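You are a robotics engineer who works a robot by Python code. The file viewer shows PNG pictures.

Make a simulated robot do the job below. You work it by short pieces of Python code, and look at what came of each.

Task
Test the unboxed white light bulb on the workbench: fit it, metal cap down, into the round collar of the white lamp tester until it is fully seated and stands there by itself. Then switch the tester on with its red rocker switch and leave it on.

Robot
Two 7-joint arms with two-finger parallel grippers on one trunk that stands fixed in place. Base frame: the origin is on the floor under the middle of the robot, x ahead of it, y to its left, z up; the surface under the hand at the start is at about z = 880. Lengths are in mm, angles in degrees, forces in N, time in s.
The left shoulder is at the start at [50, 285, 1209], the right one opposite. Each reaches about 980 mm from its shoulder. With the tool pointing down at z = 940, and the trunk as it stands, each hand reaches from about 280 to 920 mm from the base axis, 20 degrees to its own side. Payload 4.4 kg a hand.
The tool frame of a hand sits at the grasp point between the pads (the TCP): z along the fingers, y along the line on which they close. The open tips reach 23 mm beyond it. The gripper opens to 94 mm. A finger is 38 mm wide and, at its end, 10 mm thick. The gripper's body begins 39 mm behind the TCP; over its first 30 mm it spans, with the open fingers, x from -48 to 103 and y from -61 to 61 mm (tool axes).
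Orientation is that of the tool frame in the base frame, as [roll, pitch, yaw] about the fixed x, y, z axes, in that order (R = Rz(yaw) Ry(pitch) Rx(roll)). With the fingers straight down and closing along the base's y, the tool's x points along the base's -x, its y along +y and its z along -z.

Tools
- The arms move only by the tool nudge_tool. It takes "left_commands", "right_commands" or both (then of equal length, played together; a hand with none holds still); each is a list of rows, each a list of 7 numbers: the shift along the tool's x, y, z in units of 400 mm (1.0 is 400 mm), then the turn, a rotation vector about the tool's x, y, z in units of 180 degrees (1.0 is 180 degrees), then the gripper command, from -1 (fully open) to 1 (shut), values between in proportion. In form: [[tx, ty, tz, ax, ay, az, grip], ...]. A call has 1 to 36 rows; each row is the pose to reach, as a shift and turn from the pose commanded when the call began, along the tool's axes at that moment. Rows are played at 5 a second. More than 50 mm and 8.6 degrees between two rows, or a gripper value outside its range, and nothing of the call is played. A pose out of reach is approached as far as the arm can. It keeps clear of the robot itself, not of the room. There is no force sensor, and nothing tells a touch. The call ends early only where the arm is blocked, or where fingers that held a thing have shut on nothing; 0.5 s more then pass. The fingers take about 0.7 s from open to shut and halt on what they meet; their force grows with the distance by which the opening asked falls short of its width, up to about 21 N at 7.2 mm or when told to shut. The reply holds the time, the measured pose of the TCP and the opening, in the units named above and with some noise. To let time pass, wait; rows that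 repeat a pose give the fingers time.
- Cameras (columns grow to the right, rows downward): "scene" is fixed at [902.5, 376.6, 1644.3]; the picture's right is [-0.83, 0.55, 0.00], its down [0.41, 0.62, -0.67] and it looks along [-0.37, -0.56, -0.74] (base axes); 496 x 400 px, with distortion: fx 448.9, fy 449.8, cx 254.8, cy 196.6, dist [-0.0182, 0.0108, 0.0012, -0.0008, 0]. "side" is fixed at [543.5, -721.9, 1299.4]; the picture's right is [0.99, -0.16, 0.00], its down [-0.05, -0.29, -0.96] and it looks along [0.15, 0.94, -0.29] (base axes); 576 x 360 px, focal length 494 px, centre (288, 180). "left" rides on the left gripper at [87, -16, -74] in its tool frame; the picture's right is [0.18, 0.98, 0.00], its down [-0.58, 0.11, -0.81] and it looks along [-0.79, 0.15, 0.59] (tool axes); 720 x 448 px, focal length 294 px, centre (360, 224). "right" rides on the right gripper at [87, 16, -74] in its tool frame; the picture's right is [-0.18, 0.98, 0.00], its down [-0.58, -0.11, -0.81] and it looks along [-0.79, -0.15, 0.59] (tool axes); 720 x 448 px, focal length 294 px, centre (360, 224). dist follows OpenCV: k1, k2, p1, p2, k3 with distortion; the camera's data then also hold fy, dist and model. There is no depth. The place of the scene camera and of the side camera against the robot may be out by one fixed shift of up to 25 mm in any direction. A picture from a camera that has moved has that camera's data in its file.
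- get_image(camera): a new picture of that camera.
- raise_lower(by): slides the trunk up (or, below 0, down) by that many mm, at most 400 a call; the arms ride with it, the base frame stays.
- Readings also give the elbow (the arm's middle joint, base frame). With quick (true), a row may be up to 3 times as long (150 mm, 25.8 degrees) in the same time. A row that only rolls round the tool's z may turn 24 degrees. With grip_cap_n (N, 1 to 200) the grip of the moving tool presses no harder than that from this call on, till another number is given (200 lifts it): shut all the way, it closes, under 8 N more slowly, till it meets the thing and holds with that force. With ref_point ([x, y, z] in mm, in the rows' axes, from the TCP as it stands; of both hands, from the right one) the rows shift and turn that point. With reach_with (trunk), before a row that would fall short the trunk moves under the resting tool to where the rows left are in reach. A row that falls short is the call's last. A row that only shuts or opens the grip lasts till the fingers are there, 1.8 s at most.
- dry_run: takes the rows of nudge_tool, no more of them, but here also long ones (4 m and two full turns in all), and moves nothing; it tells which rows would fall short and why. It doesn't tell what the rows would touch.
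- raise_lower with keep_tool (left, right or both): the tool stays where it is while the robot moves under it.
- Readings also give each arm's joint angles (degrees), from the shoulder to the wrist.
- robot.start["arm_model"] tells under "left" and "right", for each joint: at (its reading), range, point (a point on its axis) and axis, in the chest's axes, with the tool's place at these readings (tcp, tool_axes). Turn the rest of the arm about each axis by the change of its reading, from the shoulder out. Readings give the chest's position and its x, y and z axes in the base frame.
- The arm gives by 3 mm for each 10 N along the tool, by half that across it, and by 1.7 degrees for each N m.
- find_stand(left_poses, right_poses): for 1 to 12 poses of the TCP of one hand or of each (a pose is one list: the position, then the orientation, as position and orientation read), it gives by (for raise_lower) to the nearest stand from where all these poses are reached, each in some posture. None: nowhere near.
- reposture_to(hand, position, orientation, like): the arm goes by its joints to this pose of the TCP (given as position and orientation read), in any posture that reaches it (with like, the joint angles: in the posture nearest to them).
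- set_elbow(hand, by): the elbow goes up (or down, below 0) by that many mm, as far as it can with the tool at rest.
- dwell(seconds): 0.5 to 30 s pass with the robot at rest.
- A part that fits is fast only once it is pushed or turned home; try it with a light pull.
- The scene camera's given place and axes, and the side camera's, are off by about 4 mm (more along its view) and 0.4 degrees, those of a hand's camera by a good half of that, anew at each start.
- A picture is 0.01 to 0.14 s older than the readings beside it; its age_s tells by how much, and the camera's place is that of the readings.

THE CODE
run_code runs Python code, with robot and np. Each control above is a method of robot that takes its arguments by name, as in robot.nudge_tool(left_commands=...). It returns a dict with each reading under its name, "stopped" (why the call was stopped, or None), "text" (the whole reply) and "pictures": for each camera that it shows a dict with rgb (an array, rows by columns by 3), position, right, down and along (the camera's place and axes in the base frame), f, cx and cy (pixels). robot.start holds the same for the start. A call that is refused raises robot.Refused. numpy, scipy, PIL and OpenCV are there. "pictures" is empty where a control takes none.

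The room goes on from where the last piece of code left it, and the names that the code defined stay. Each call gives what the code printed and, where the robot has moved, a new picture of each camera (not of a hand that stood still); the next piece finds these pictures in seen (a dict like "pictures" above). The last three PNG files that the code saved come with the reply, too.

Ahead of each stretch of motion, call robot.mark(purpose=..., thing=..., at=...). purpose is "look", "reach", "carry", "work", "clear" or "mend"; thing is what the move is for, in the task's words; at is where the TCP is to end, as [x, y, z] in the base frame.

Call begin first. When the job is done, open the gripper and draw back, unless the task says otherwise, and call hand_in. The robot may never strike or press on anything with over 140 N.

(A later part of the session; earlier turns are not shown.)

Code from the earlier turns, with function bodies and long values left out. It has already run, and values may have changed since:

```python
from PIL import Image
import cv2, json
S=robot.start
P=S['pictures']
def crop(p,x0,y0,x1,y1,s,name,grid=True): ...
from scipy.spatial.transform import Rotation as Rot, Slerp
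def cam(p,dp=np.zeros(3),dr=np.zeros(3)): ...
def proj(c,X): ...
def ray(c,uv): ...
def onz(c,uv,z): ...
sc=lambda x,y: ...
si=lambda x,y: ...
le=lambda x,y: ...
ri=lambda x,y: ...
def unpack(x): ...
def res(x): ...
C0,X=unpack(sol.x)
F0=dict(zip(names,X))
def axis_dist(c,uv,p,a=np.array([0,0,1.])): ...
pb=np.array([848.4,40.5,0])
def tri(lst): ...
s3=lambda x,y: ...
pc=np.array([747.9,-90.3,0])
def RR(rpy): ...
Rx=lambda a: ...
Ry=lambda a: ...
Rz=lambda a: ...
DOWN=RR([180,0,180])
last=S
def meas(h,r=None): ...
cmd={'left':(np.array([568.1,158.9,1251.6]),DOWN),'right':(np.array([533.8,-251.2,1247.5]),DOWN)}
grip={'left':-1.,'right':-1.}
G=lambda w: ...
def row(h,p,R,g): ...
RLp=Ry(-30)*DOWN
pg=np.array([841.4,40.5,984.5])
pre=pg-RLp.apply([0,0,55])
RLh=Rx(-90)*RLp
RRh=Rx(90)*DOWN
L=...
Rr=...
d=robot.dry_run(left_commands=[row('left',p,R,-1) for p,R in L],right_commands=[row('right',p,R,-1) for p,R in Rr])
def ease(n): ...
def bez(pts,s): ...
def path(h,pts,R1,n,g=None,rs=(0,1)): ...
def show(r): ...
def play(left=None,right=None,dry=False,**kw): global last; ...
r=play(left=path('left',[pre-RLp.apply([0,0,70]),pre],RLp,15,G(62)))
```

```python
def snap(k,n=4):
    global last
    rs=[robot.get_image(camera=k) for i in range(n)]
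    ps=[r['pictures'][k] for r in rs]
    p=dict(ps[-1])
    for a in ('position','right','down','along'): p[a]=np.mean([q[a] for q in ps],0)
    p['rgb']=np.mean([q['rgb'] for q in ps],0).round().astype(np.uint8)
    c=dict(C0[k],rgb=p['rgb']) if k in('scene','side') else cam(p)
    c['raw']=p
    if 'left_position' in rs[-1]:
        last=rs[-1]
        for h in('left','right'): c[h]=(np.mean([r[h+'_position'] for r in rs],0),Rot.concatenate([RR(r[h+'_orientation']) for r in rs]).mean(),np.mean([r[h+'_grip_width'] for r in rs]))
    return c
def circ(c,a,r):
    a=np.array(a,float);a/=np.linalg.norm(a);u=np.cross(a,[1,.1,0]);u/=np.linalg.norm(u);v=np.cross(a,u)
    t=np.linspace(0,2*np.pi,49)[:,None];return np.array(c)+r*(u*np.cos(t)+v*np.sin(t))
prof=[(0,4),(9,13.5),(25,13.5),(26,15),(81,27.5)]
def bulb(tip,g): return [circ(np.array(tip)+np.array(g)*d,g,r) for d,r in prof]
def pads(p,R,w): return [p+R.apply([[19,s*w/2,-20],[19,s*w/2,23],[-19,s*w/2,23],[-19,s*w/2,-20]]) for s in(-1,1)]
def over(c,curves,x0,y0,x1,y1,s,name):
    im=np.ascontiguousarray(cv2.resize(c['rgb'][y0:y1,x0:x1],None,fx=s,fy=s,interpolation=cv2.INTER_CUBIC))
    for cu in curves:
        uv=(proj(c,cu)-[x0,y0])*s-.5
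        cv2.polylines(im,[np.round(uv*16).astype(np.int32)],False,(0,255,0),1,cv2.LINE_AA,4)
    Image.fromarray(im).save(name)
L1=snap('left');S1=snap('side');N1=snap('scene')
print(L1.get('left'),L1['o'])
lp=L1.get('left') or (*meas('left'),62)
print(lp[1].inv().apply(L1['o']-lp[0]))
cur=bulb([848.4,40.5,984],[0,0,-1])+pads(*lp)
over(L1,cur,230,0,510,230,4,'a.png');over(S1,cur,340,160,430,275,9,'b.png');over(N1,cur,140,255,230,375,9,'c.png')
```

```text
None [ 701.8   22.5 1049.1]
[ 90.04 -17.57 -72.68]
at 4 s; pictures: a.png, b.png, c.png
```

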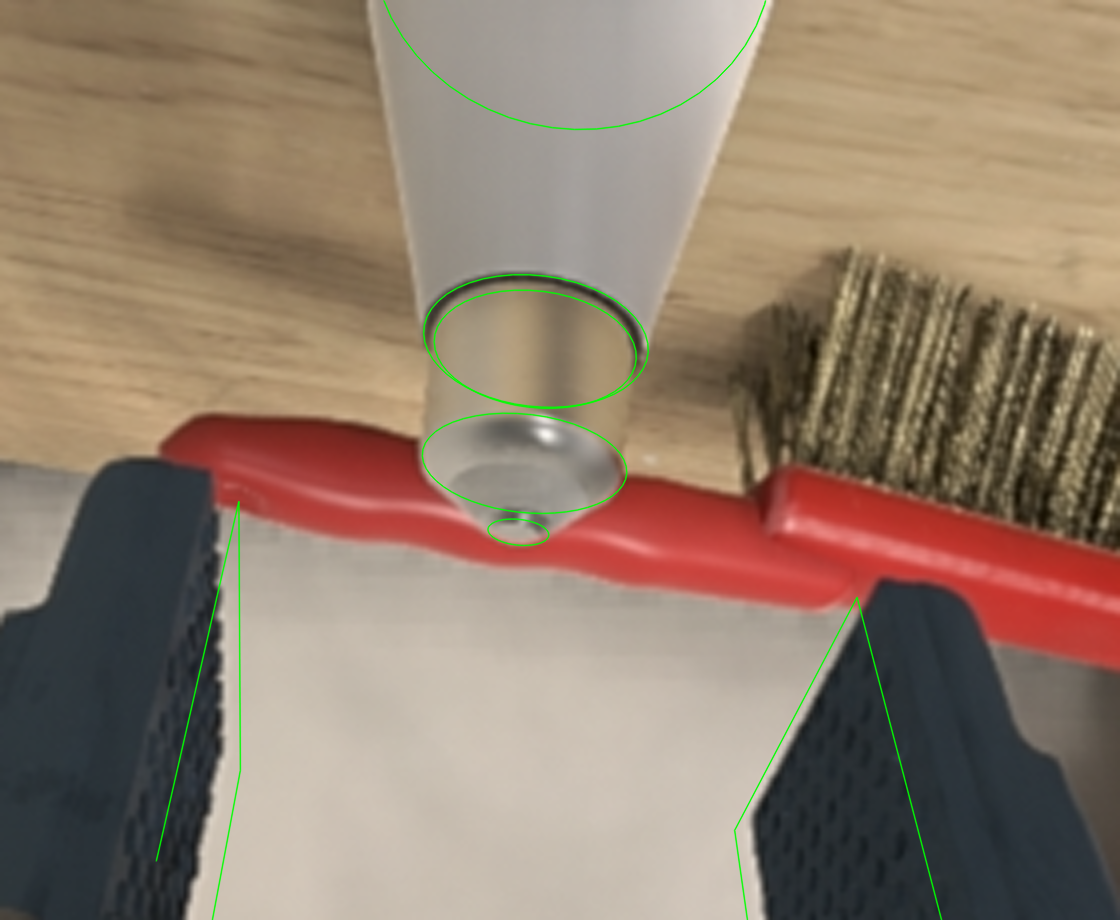

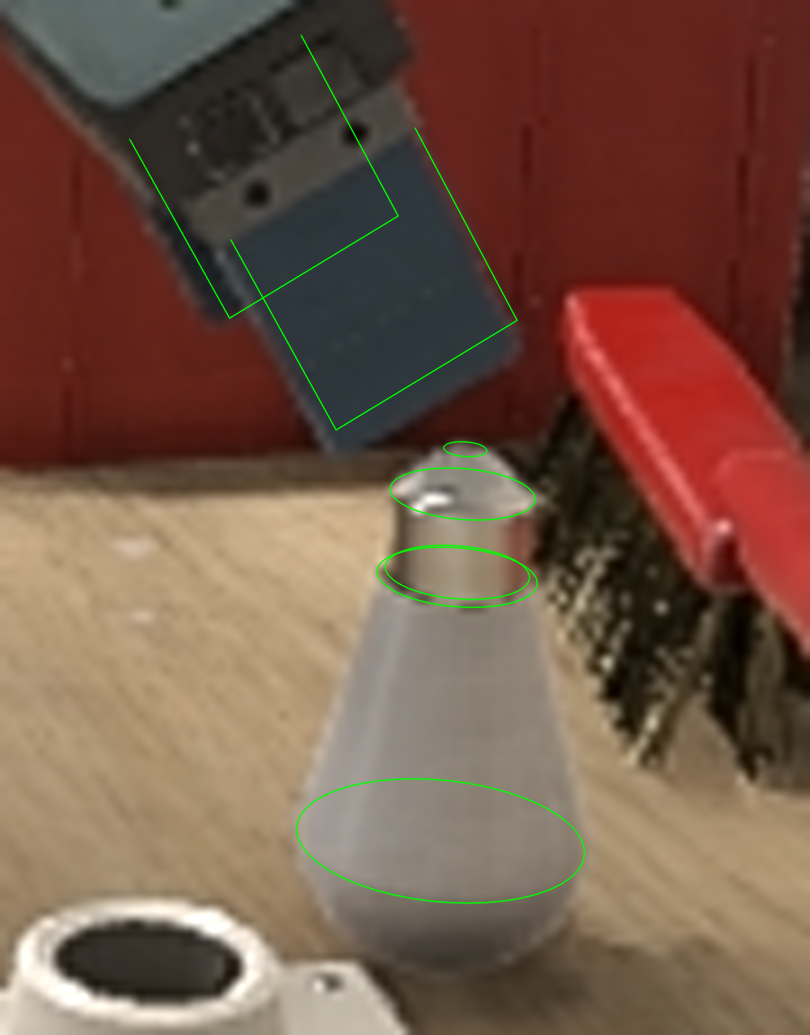

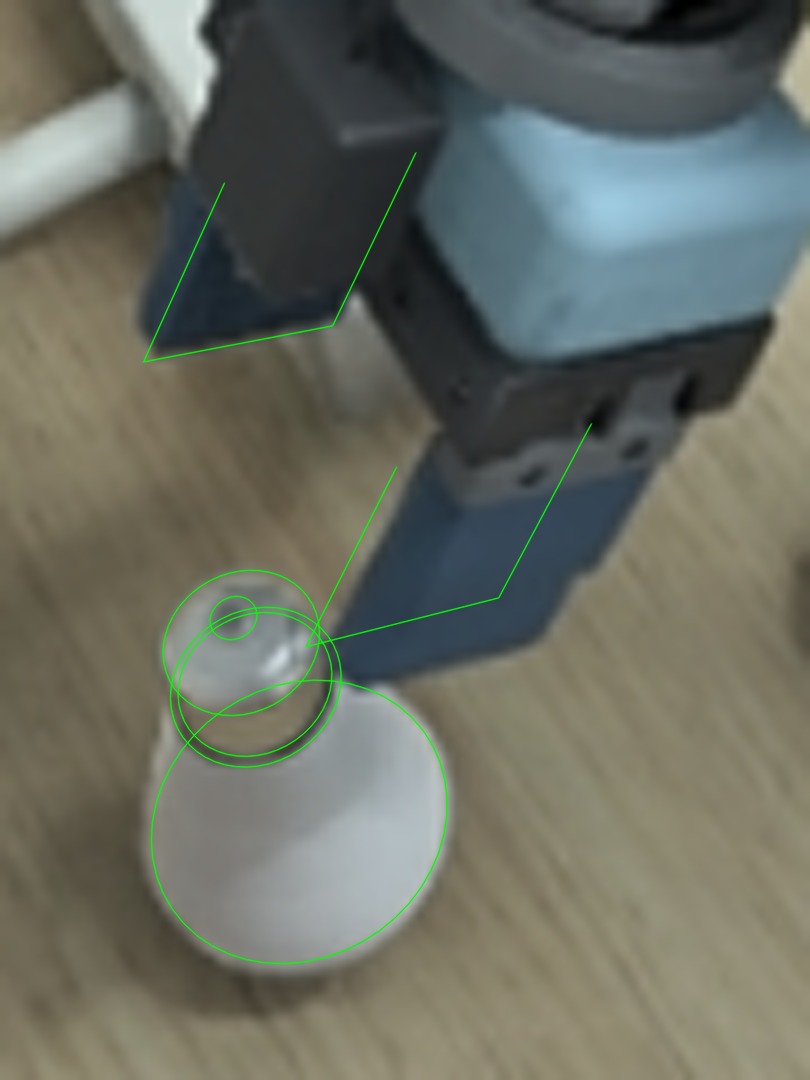

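```python
print(r['pictures'].keys())
for nm,p in (('start',P['left']),('seen',seen['left']),('snap',L1['raw'])):
    print(nm,p['position'],np.round(p['right'],4).tolist(),np.round(p['down'],4).tolist(),np.round(p['along'],4).tolist())
if 'left' in r['pictures']: print(r['pictures']['left']['position'])
q=robot.get_image(camera='left');print(q['text'],q.keys())
for h in('left','right'):
    p,R=meas(h,S);print(R.inv().apply(P[h]['position']-p))
def fk(h,r):
    m=S['arm_model'][h];q=np.array(r[h+'_joint angles'])-m['at'];p=np.array(m['tcp']);R=Rot.from_matrix(np.array(m['tool_axes']).T)
    for i in range(6,-1,-1):
        Q=Rot.from_rotvec(np.radians(q[i])*np.array(m['axis'][i]));o=np.array(m['point'][i]);p=o+Q.apply(p-o);R=Q*R
    return p+r['chest position'],R
print(fk('left',r)[0],fk('left',r)[1].as_euler('xyz',degrees=True),cmd['left'][0])
over(cam(P['left']),pads(*meas('left',S),94),120,80,600,300,2.5,'a.png')
over(cam(P['right']),pads(*meas('right',S),94),120,80,600,300,2.5,'b.png')
```

```text
dict_keys([])
start [ 480.5  142.1 1324.4] [-0.1836, 0.983, -0.001] [0.5821, 0.1095, 0.8056] [0.792, 0.1473, -0.5924]
seen [ 701.8   22.5 1049.1] [-0.1616, 0.9828, -0.0891] [0.1012, 0.1062, 0.9892] [0.9816, 0.151, -0.1167]
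snap [ 701.8   22.5 1049.1] [-0.1616, 0.9828, -0.0891] [0.1012, 0.1062, 0.9892] [0.9816, 0.151, -0.1167]
taken dict_keys(['stopped', 'text', 'taken', 'pictures'])
[ 87.63 -17.   -72.85]
[ 89.23  18.2  -73.34]
[ 815.72   38.42 1032.11] [ 179.84   30.01 -179.96] [ 813.9    40.5  1032.13]
at 4 s; pictures: a.png, b.png
```

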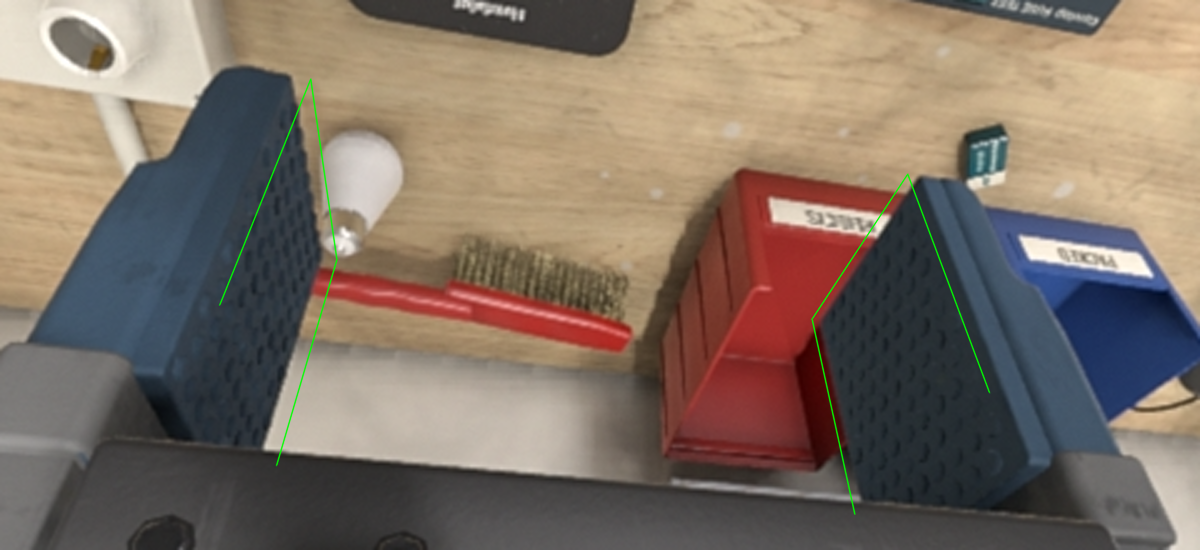

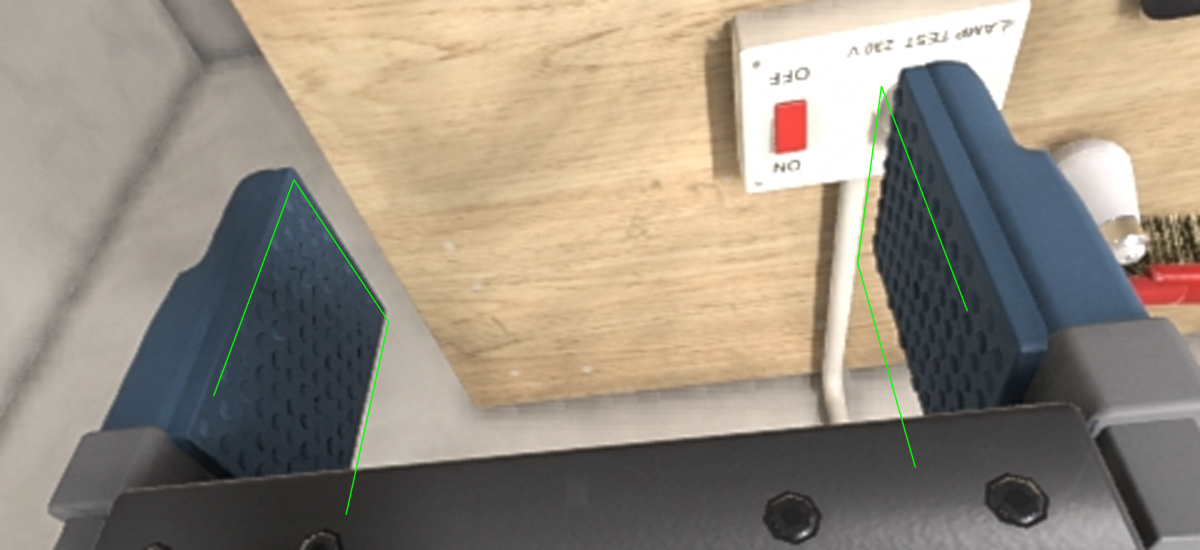

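```python
MOUNT={}
for h in('left','right'):
    p,R=meas(h,S);c=cam(P[h]);MOUNT[h]=(R.inv().apply(c['o']-p),R.inv()*Rot.from_matrix(c['R']))
def tcp(h,c):
    R=Rot.from_matrix(c['R'])*MOUNT[h][1].inv();return c['o']-R.apply(MOUNT[h][0]),R
pe,Re=tcp('left',L1);print(pe,Re.as_euler('xyz',degrees=True))
off=cmd['left'][0]-pe
pg=np.array([841.4,40.5,984.8])
r=play(left=path('left',[pg+off],RLp,6))
L2=snap('left',2);pe,Re=tcp('left',L2);print(pe)
if np.linalg.norm(pe-pg)<2:
    r=play(left=[(*cmd['left'],1.)],grip_cap_n=18)
L3=snap('left');S3=snap('side');N3=snap('scene');pe,Re=tcp('left',L3);print(pe)
cur=bulb([848.4,40.5,984],[0,0,-1])+pads(pe,Re,r['left_grip_width'])
over(L3,cur,230,0,510,280,3.5,'a.png');over(S3,cur,340,160,430,275,9,'b.png');over(N3,cur,130,255,220,375,9,'c.png')
```

```text
[ 814.02   39.93 1029.67] [ 179.76   29.89 -179.93]
stopped None clock 5.2 chest [0.4, -0.8, 1210.9]
left [841.2  41.4 988. ] [179.8, 29.9, 180.0] w 61.9 err [-0.08  0.33  0.74] [0.17 0.1  0.1 ] [88.5, 5.7, -101.5, 51.5, -108.1, 60.4, -126.1] [468.7, 310.1, 1194.2]
right [ 533.9 -251.2 1247.3] [180.0, -0.1, 180.0] w 94.0 err [ 0.1  0.  -0.2] [ 0.   0.1 -0. ] [95.4, 45.4, -68.1, 106.3, -78.4, 113.4, -116.0] [357.6, -568.9, 1247.6]
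[842.11  40.93 988.81]
[842.11  40.93 988.81]
at 5 s; pictures: scene, left, side, a.png, b.png, c.png
```

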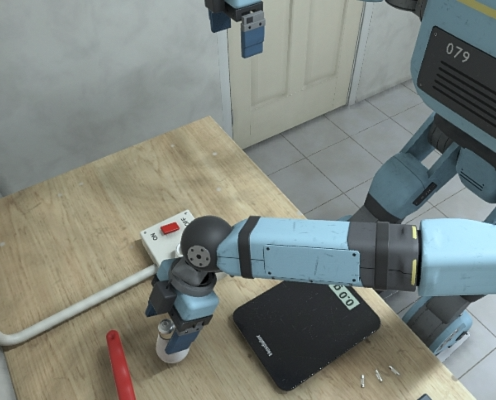

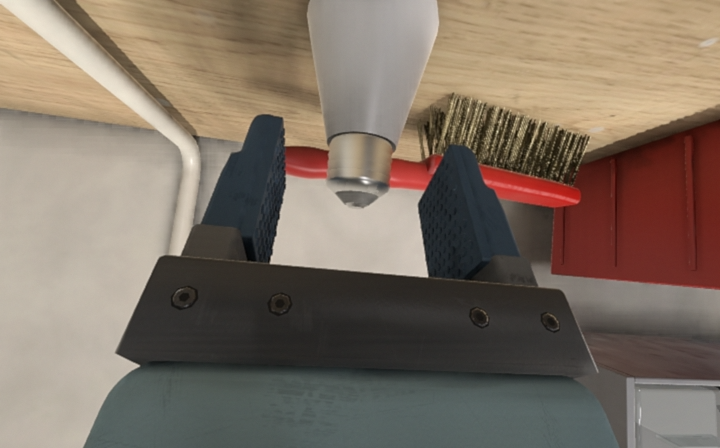

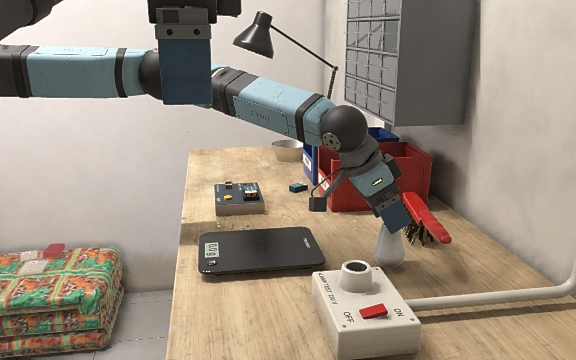

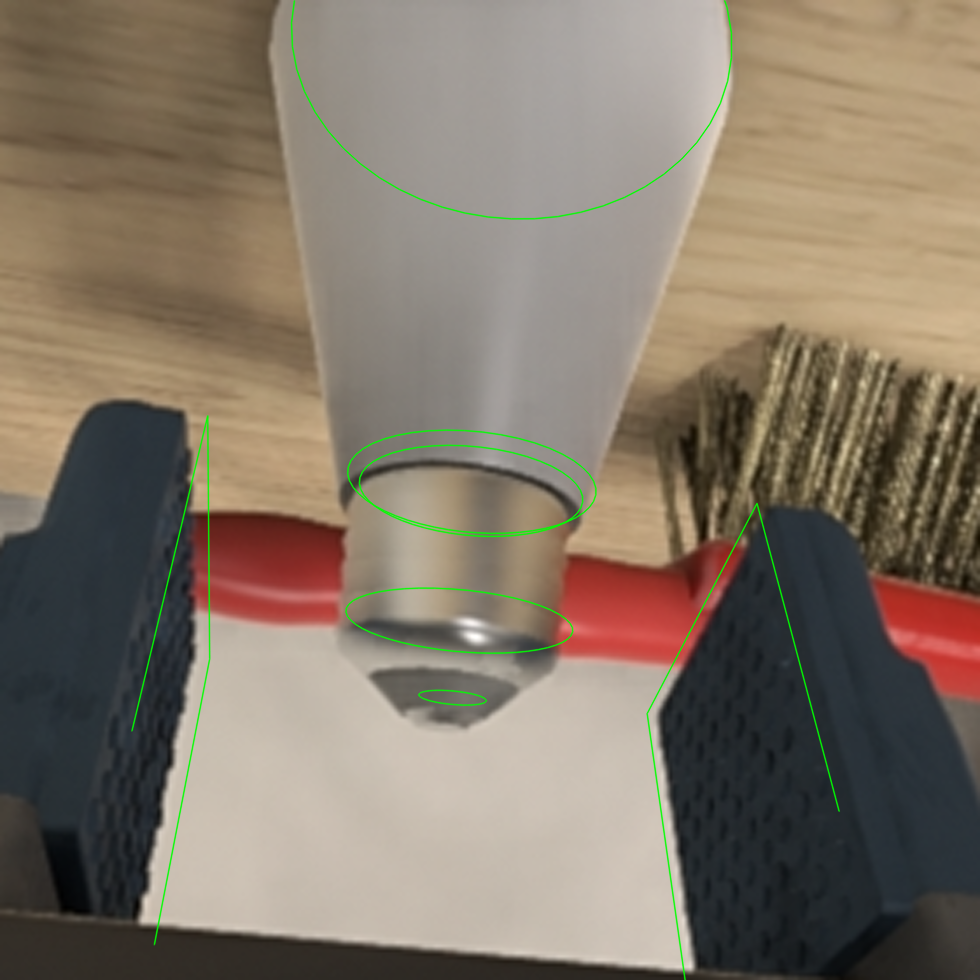

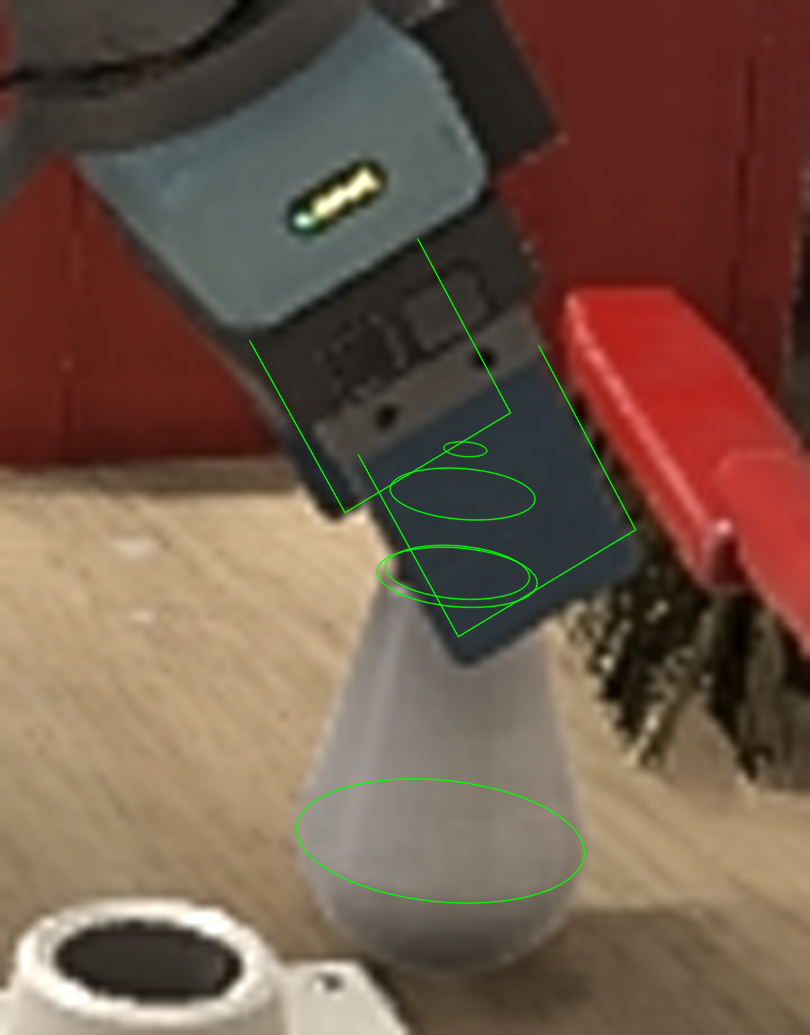

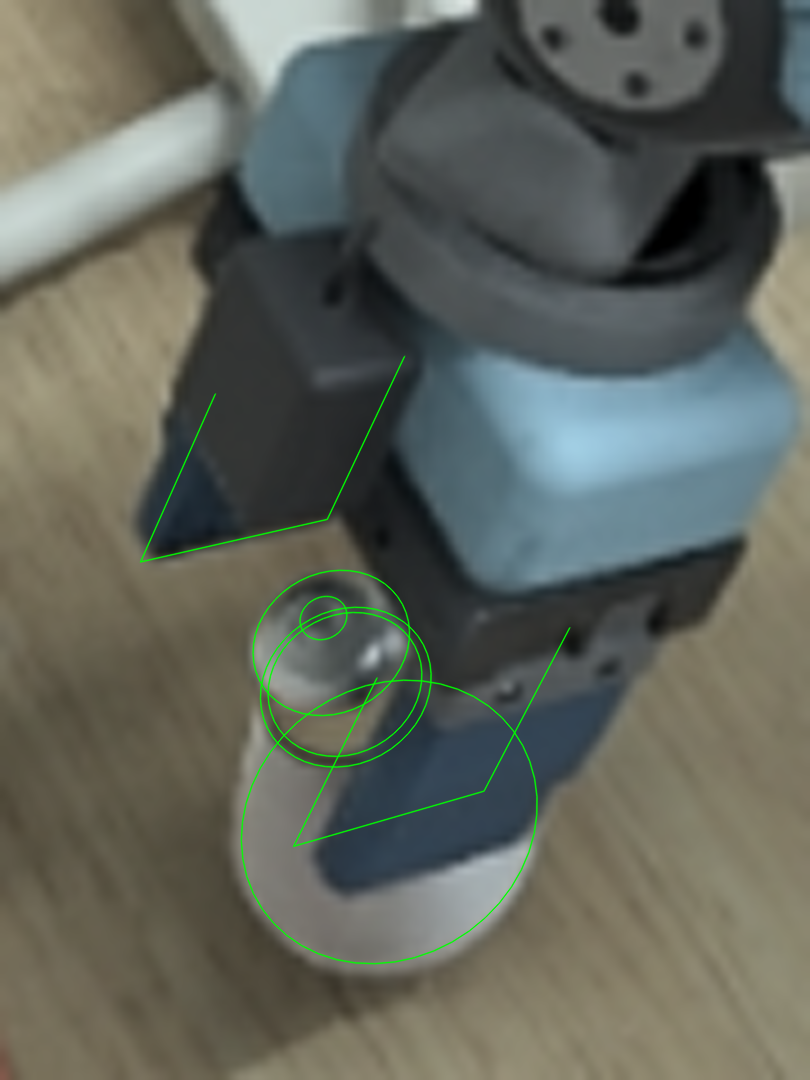

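```python
p,R=cmd['left'];p=p+[0,-1,0]
r=play(left=[(p,R,G(45)),(p,R,1.)],grip_cap_n=18)
L4=snap('left');S4=snap('side');N4=snap('scene');pe,Re=tcp('left',L4);print(pe)
def hcam(h,c,pose=None):
    p,R=pose or cmd[h]
    return dict(c,o=p+R.apply(MOUNT[h][0]),R=(R*MOUNT[h][1]).as_matrix())
cur=bulb([848.4,40.5,984],[0,0,-1])+pads(*cmd['left'],r['left_grip_width'])
L4=hcam('left',L4)
over(L4,cur,230,0,510,280,3.5,'a.png');over(S4,cur,340,160,430,275,9,'b.png')
```

```text
stopped None clock 6.8 chest [0.4, -0.8, 1211.0]
left [841.4  38.8 986.7] [179.8, 29.9, 180.0] w 24.6 err [ 0.12 -1.27 -0.56] [0.17 0.1  0.1 ] [88.5, 5.6, -101.5, 51.4, -108.1, 60.5, -126.0] [467.7, 307.5, 1198.0]
right [ 533.9 -251.1 1247.4] [180.0, -0.1, 180.0] w 94.0 err [ 0.1  0.1 -0.1] [ 0.   0.1 -0. ] [95.4, 45.4, -68.0, 106.3, -78.4, 113.4, -116.0] [357.6, -568.9, 1247.6]
[840.61  40.77 988.67]
at 7 s; pictures: scene, left, side, a.png, b.png
```

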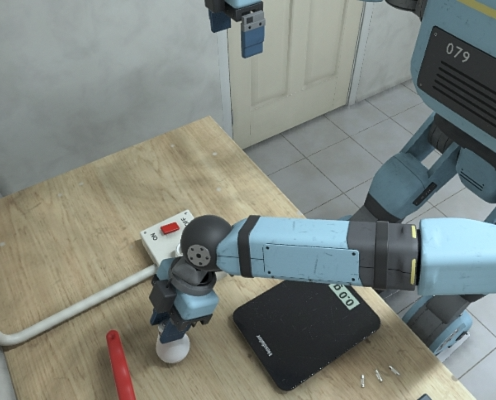

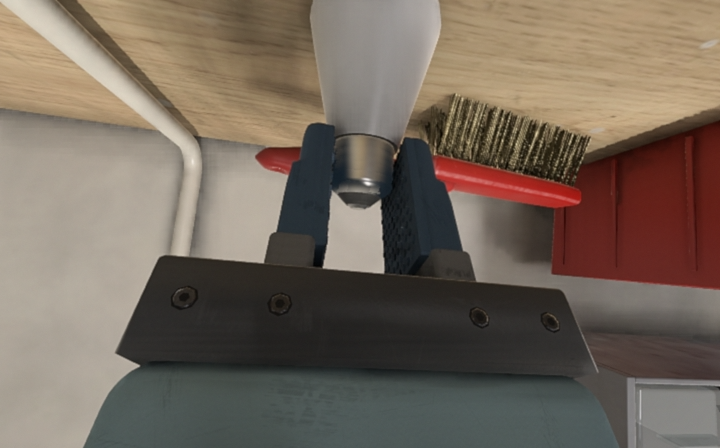

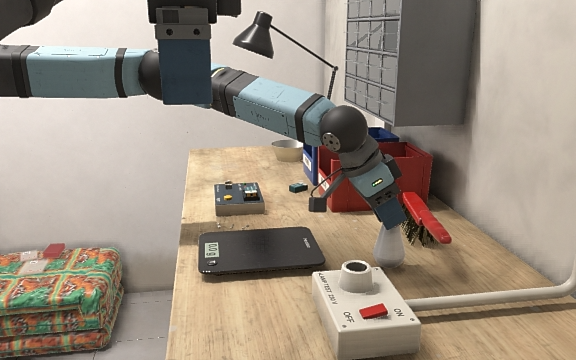

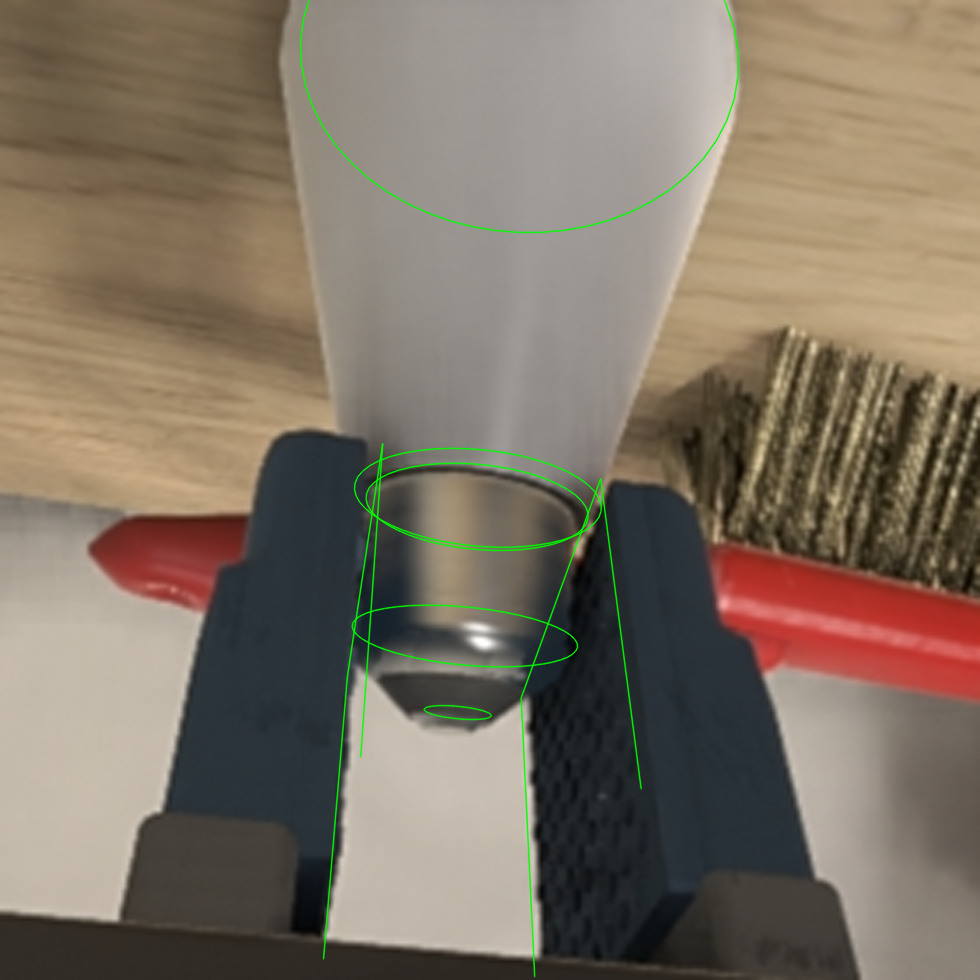

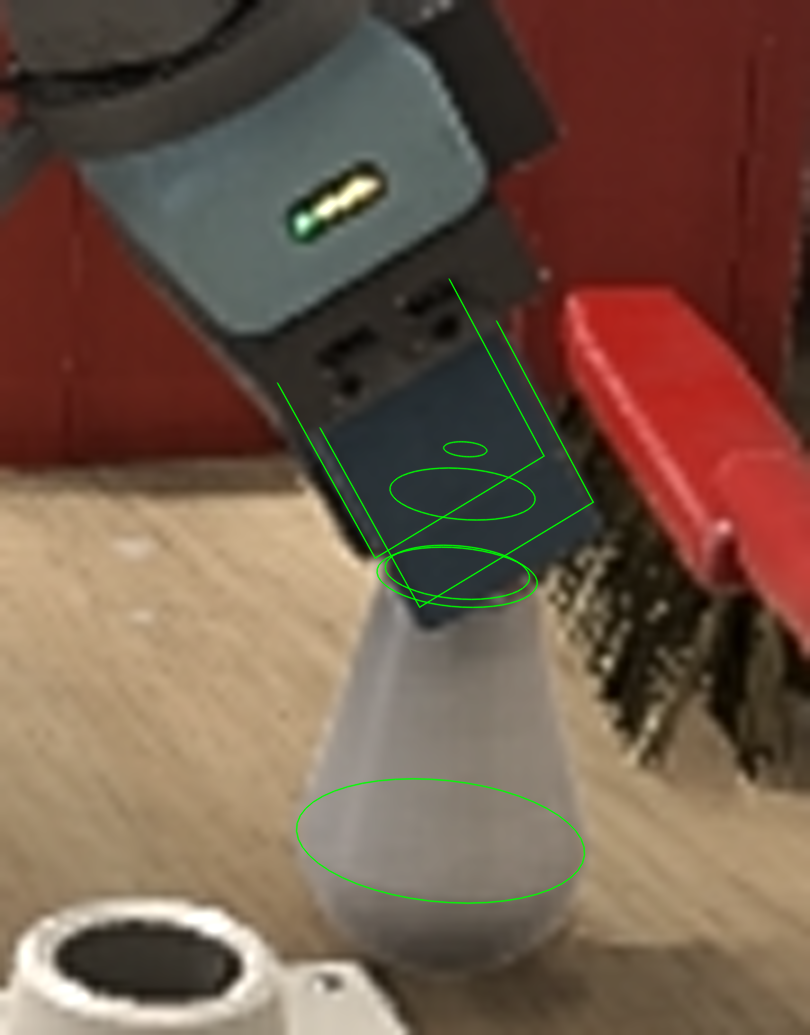

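```python
pL=np.array([733,45,1090.]); pR=np.array([740,-105,1090.])
WL=path('left',[cmd['left'][0]+[0,0,95],pL],RLh,20,rs=(.15,1))
WR=path('right',[pR+[0,-110,0],pR],RRh,20,G(88),rs=(0,.92))
t=play(WL,WR,dry=True);print(t)
if 'every row' in t:
    robot.mark(purpose='carry',thing='white light bulb',at=pL.tolist())
    r=play(WL,WR)
    L5=hcam('left',snap('left'));R5=hcam('right',snap('right'));S5=snap('side');N5=snap('scene')
    print(tcp('left',cam(L5['raw']))[0],tcp('right',cam(R5['raw']))[0])
    cur=bulb(pL+[7,-1.5,0],[0,-1,0])+pads(*cmd['left'],r['left_grip_width'])+pads(*cmd['right'],r['right_grip_width'])+[circ(F0['col'],[0,0,1],15)]
    over(L5,cur,230,0,510,280,3.5,'a.png');over(R5,cur,0,0,600,300,2.5,'b.png');over(N5,cur,100,120,260,290,6,'c.png')
```

```text
every row is in reach
stopped None clock 11.3 chest [0.4, -0.9, 1211.0]
left [ 733.1   44.9 1090.8] [-90.2, 0.1, -150.0] w 24.6 err [ 0.1 -0.1  0.8] [0.22 0.01 0.  ] [58.5, 28.3, -59.3, 87.2, -73.8, 16.3, -133.9] [377.3, 469.3, 1021.1]
right [ 740.9 -104.1 1091.1] [90.2, 0.1, -180.0] w 87.9 err [0.9 0.9 1.1] [-0.2 -0.1 -0. ] [58.7, 24.5, -48.2, 68.4, -43.9, 61.5, -166.4] [387.1, -445.4, 1020.1]
[ 732.01   47.13 1089.91] [ 741.97 -104.32 1089.8 ]
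at 11 s; pictures: scene, right, left, side, a.png, b.png, c.png
```

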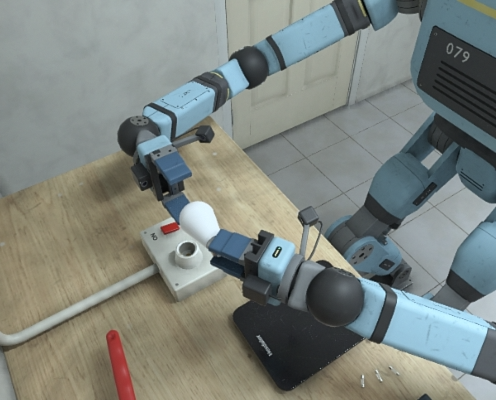

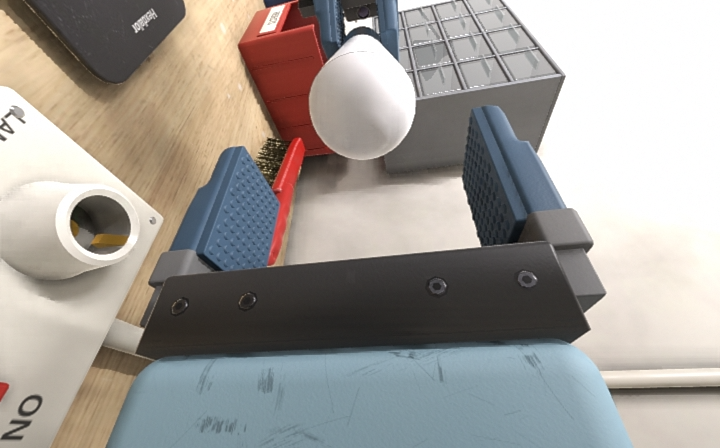

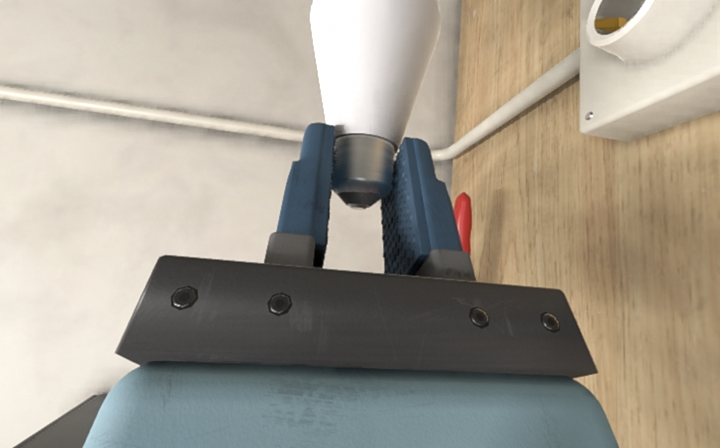

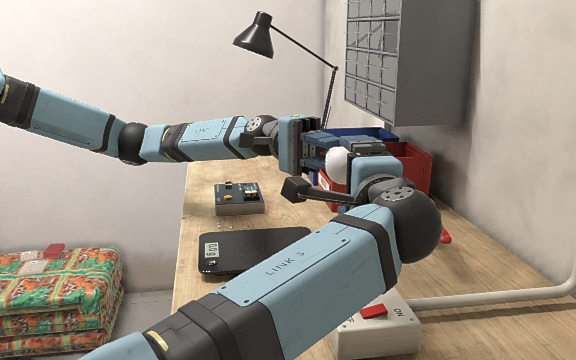

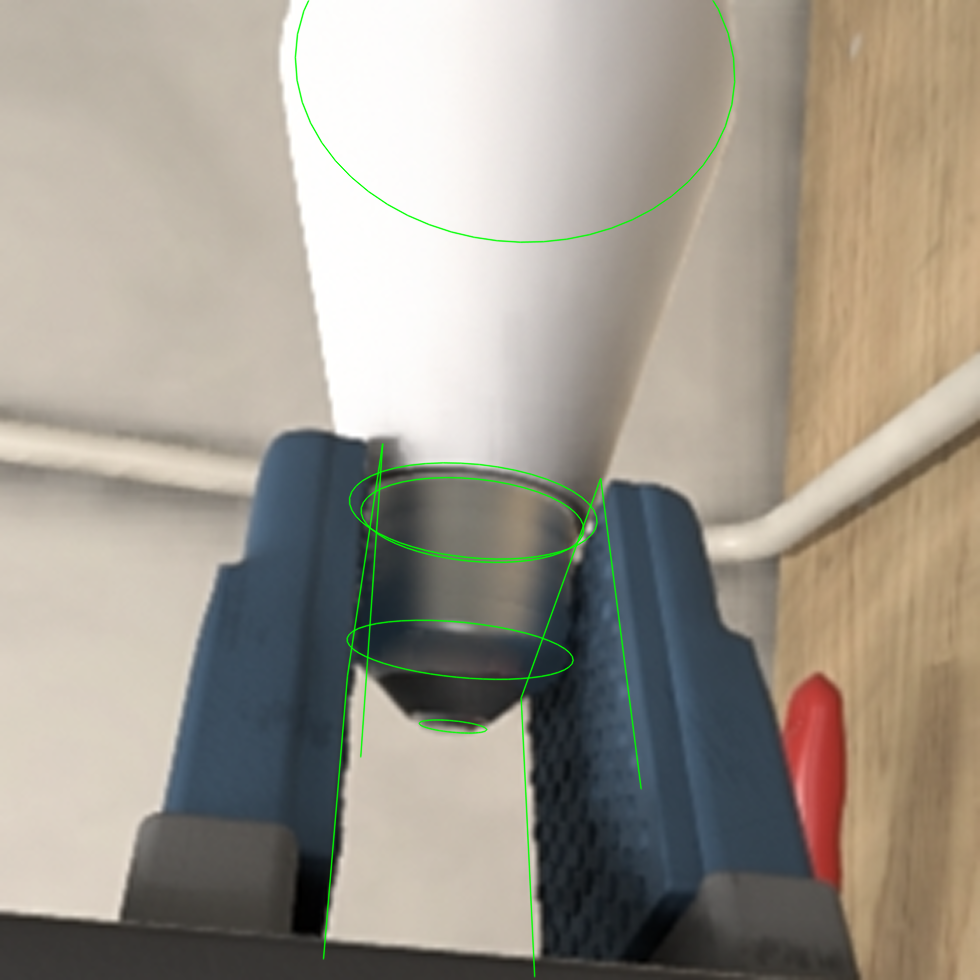

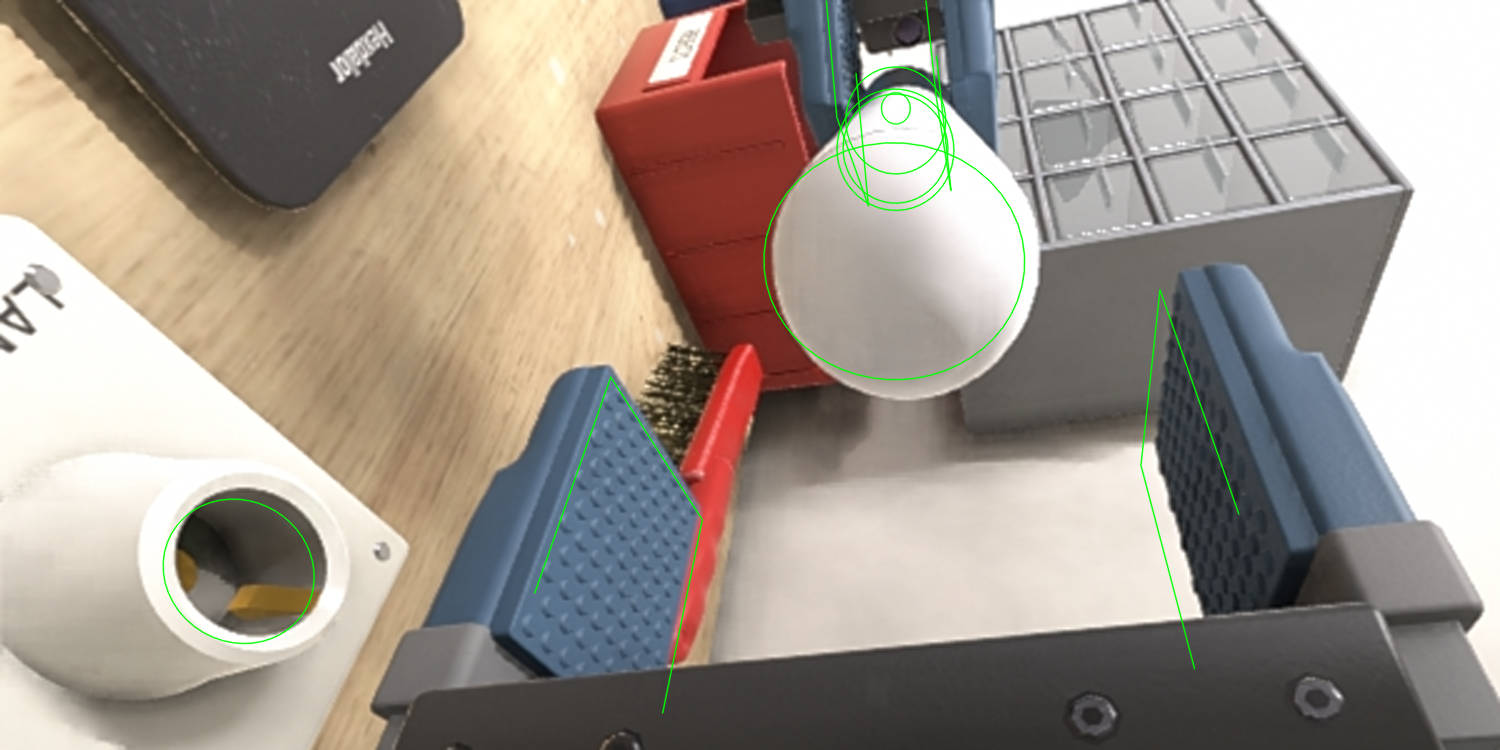

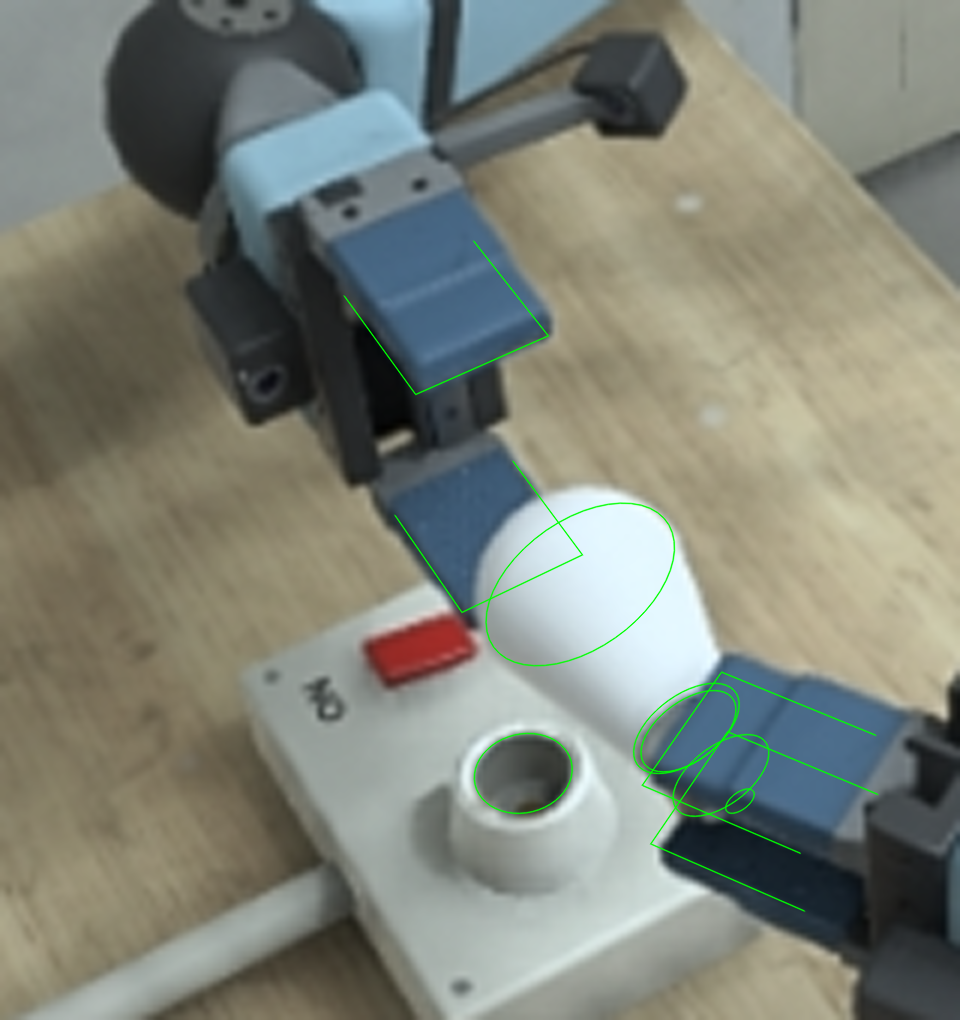

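```python
MOUNT['right']=(np.array([87.5,16.4,-73.3]),MOUNT['right'][1])
pR2=np.array([740.3,-35,1090.3])
W=path('right',[pR2],RRh,7,G(74))
t=play(right=W,dry=True);print(t)
if 'every row' in t:
    robot.mark(purpose='reach',thing='white light bulb',at=pR2.tolist())
    r=play(right=W)
    if r['stopped'] is None and np.linalg.norm(meas('right')[0]-pR2)<4:
        r=play(right=[(*cmd['right'],1.)],grip_cap_n=18)
    L6=hcam('left',snap('left'));R6=hcam('right',snap('right'));S6=snap('side');N6=snap('scene')
    cur=bulb(pL+[7,-1.5,0],[0,-1,0])+pads(*cmd['left'],r['left_grip_width'])+pads(*cmd['right'],r['right_grip_width'])+[circ(F0['col'],[0,0,1],15)]
    over(L6,cur,230,0,720,280,2.5,'a.png');over(R6,cur,0,0,600,400,2.5,'b.png');over(N6,cur,120,120,280,290,6,'c.png')
```

```text
every row is in reach
stopped None clock 13.0 chest [0.9, -0.3, 1208.7]
left [ 733.6   44.9 1090.4] [-90.3, 0.1, -150.0] w 24.6 err [ 0.6 -0.1  0.4] [0.31 0.06 0.  ] [58.8, 28.3, -59.6, 87.3, -74.0, 16.2, -133.4] [377.3, 469.3, 1021.1]
right [ 741.1  -34.9 1089.3] [89.9, -0.4, -179.8] w 74.0 err [ 0.8  0.1 -1. ] [0.1 0.4 0.2] [60.3, 18.8, -51.2, 66.7, -45.2, 56.7, -165.9] [407.5, -402.8, 1018.0]
stopped None clock 14.1 chest [0.8, -0.2, 1208.7]
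left [ 733.6   44.8 1090.3] [-90.3, 0.1, -150.0] w 24.6 err [ 0.6 -0.2  0.3] [0.31 0.06 0.  ] [58.8, 28.3, -59.7, 87.3, -74.1, 16.1, -133.3] [377.7, 469.2, 1021.8]
right [ 740.8  -34.4 1090.2] [89.9, -0.4, -179.8] w 55.0 err [ 0.5  0.6 -0.1] [0.1 0.4 0.2] [60.4, 18.8, -51.2, 66.7, -45.2, 56.7, -165.8] [406.0, -409.9, 1020.2]
at 14 s; pictures: scene, right, side, a.png, b.png, c.png
```

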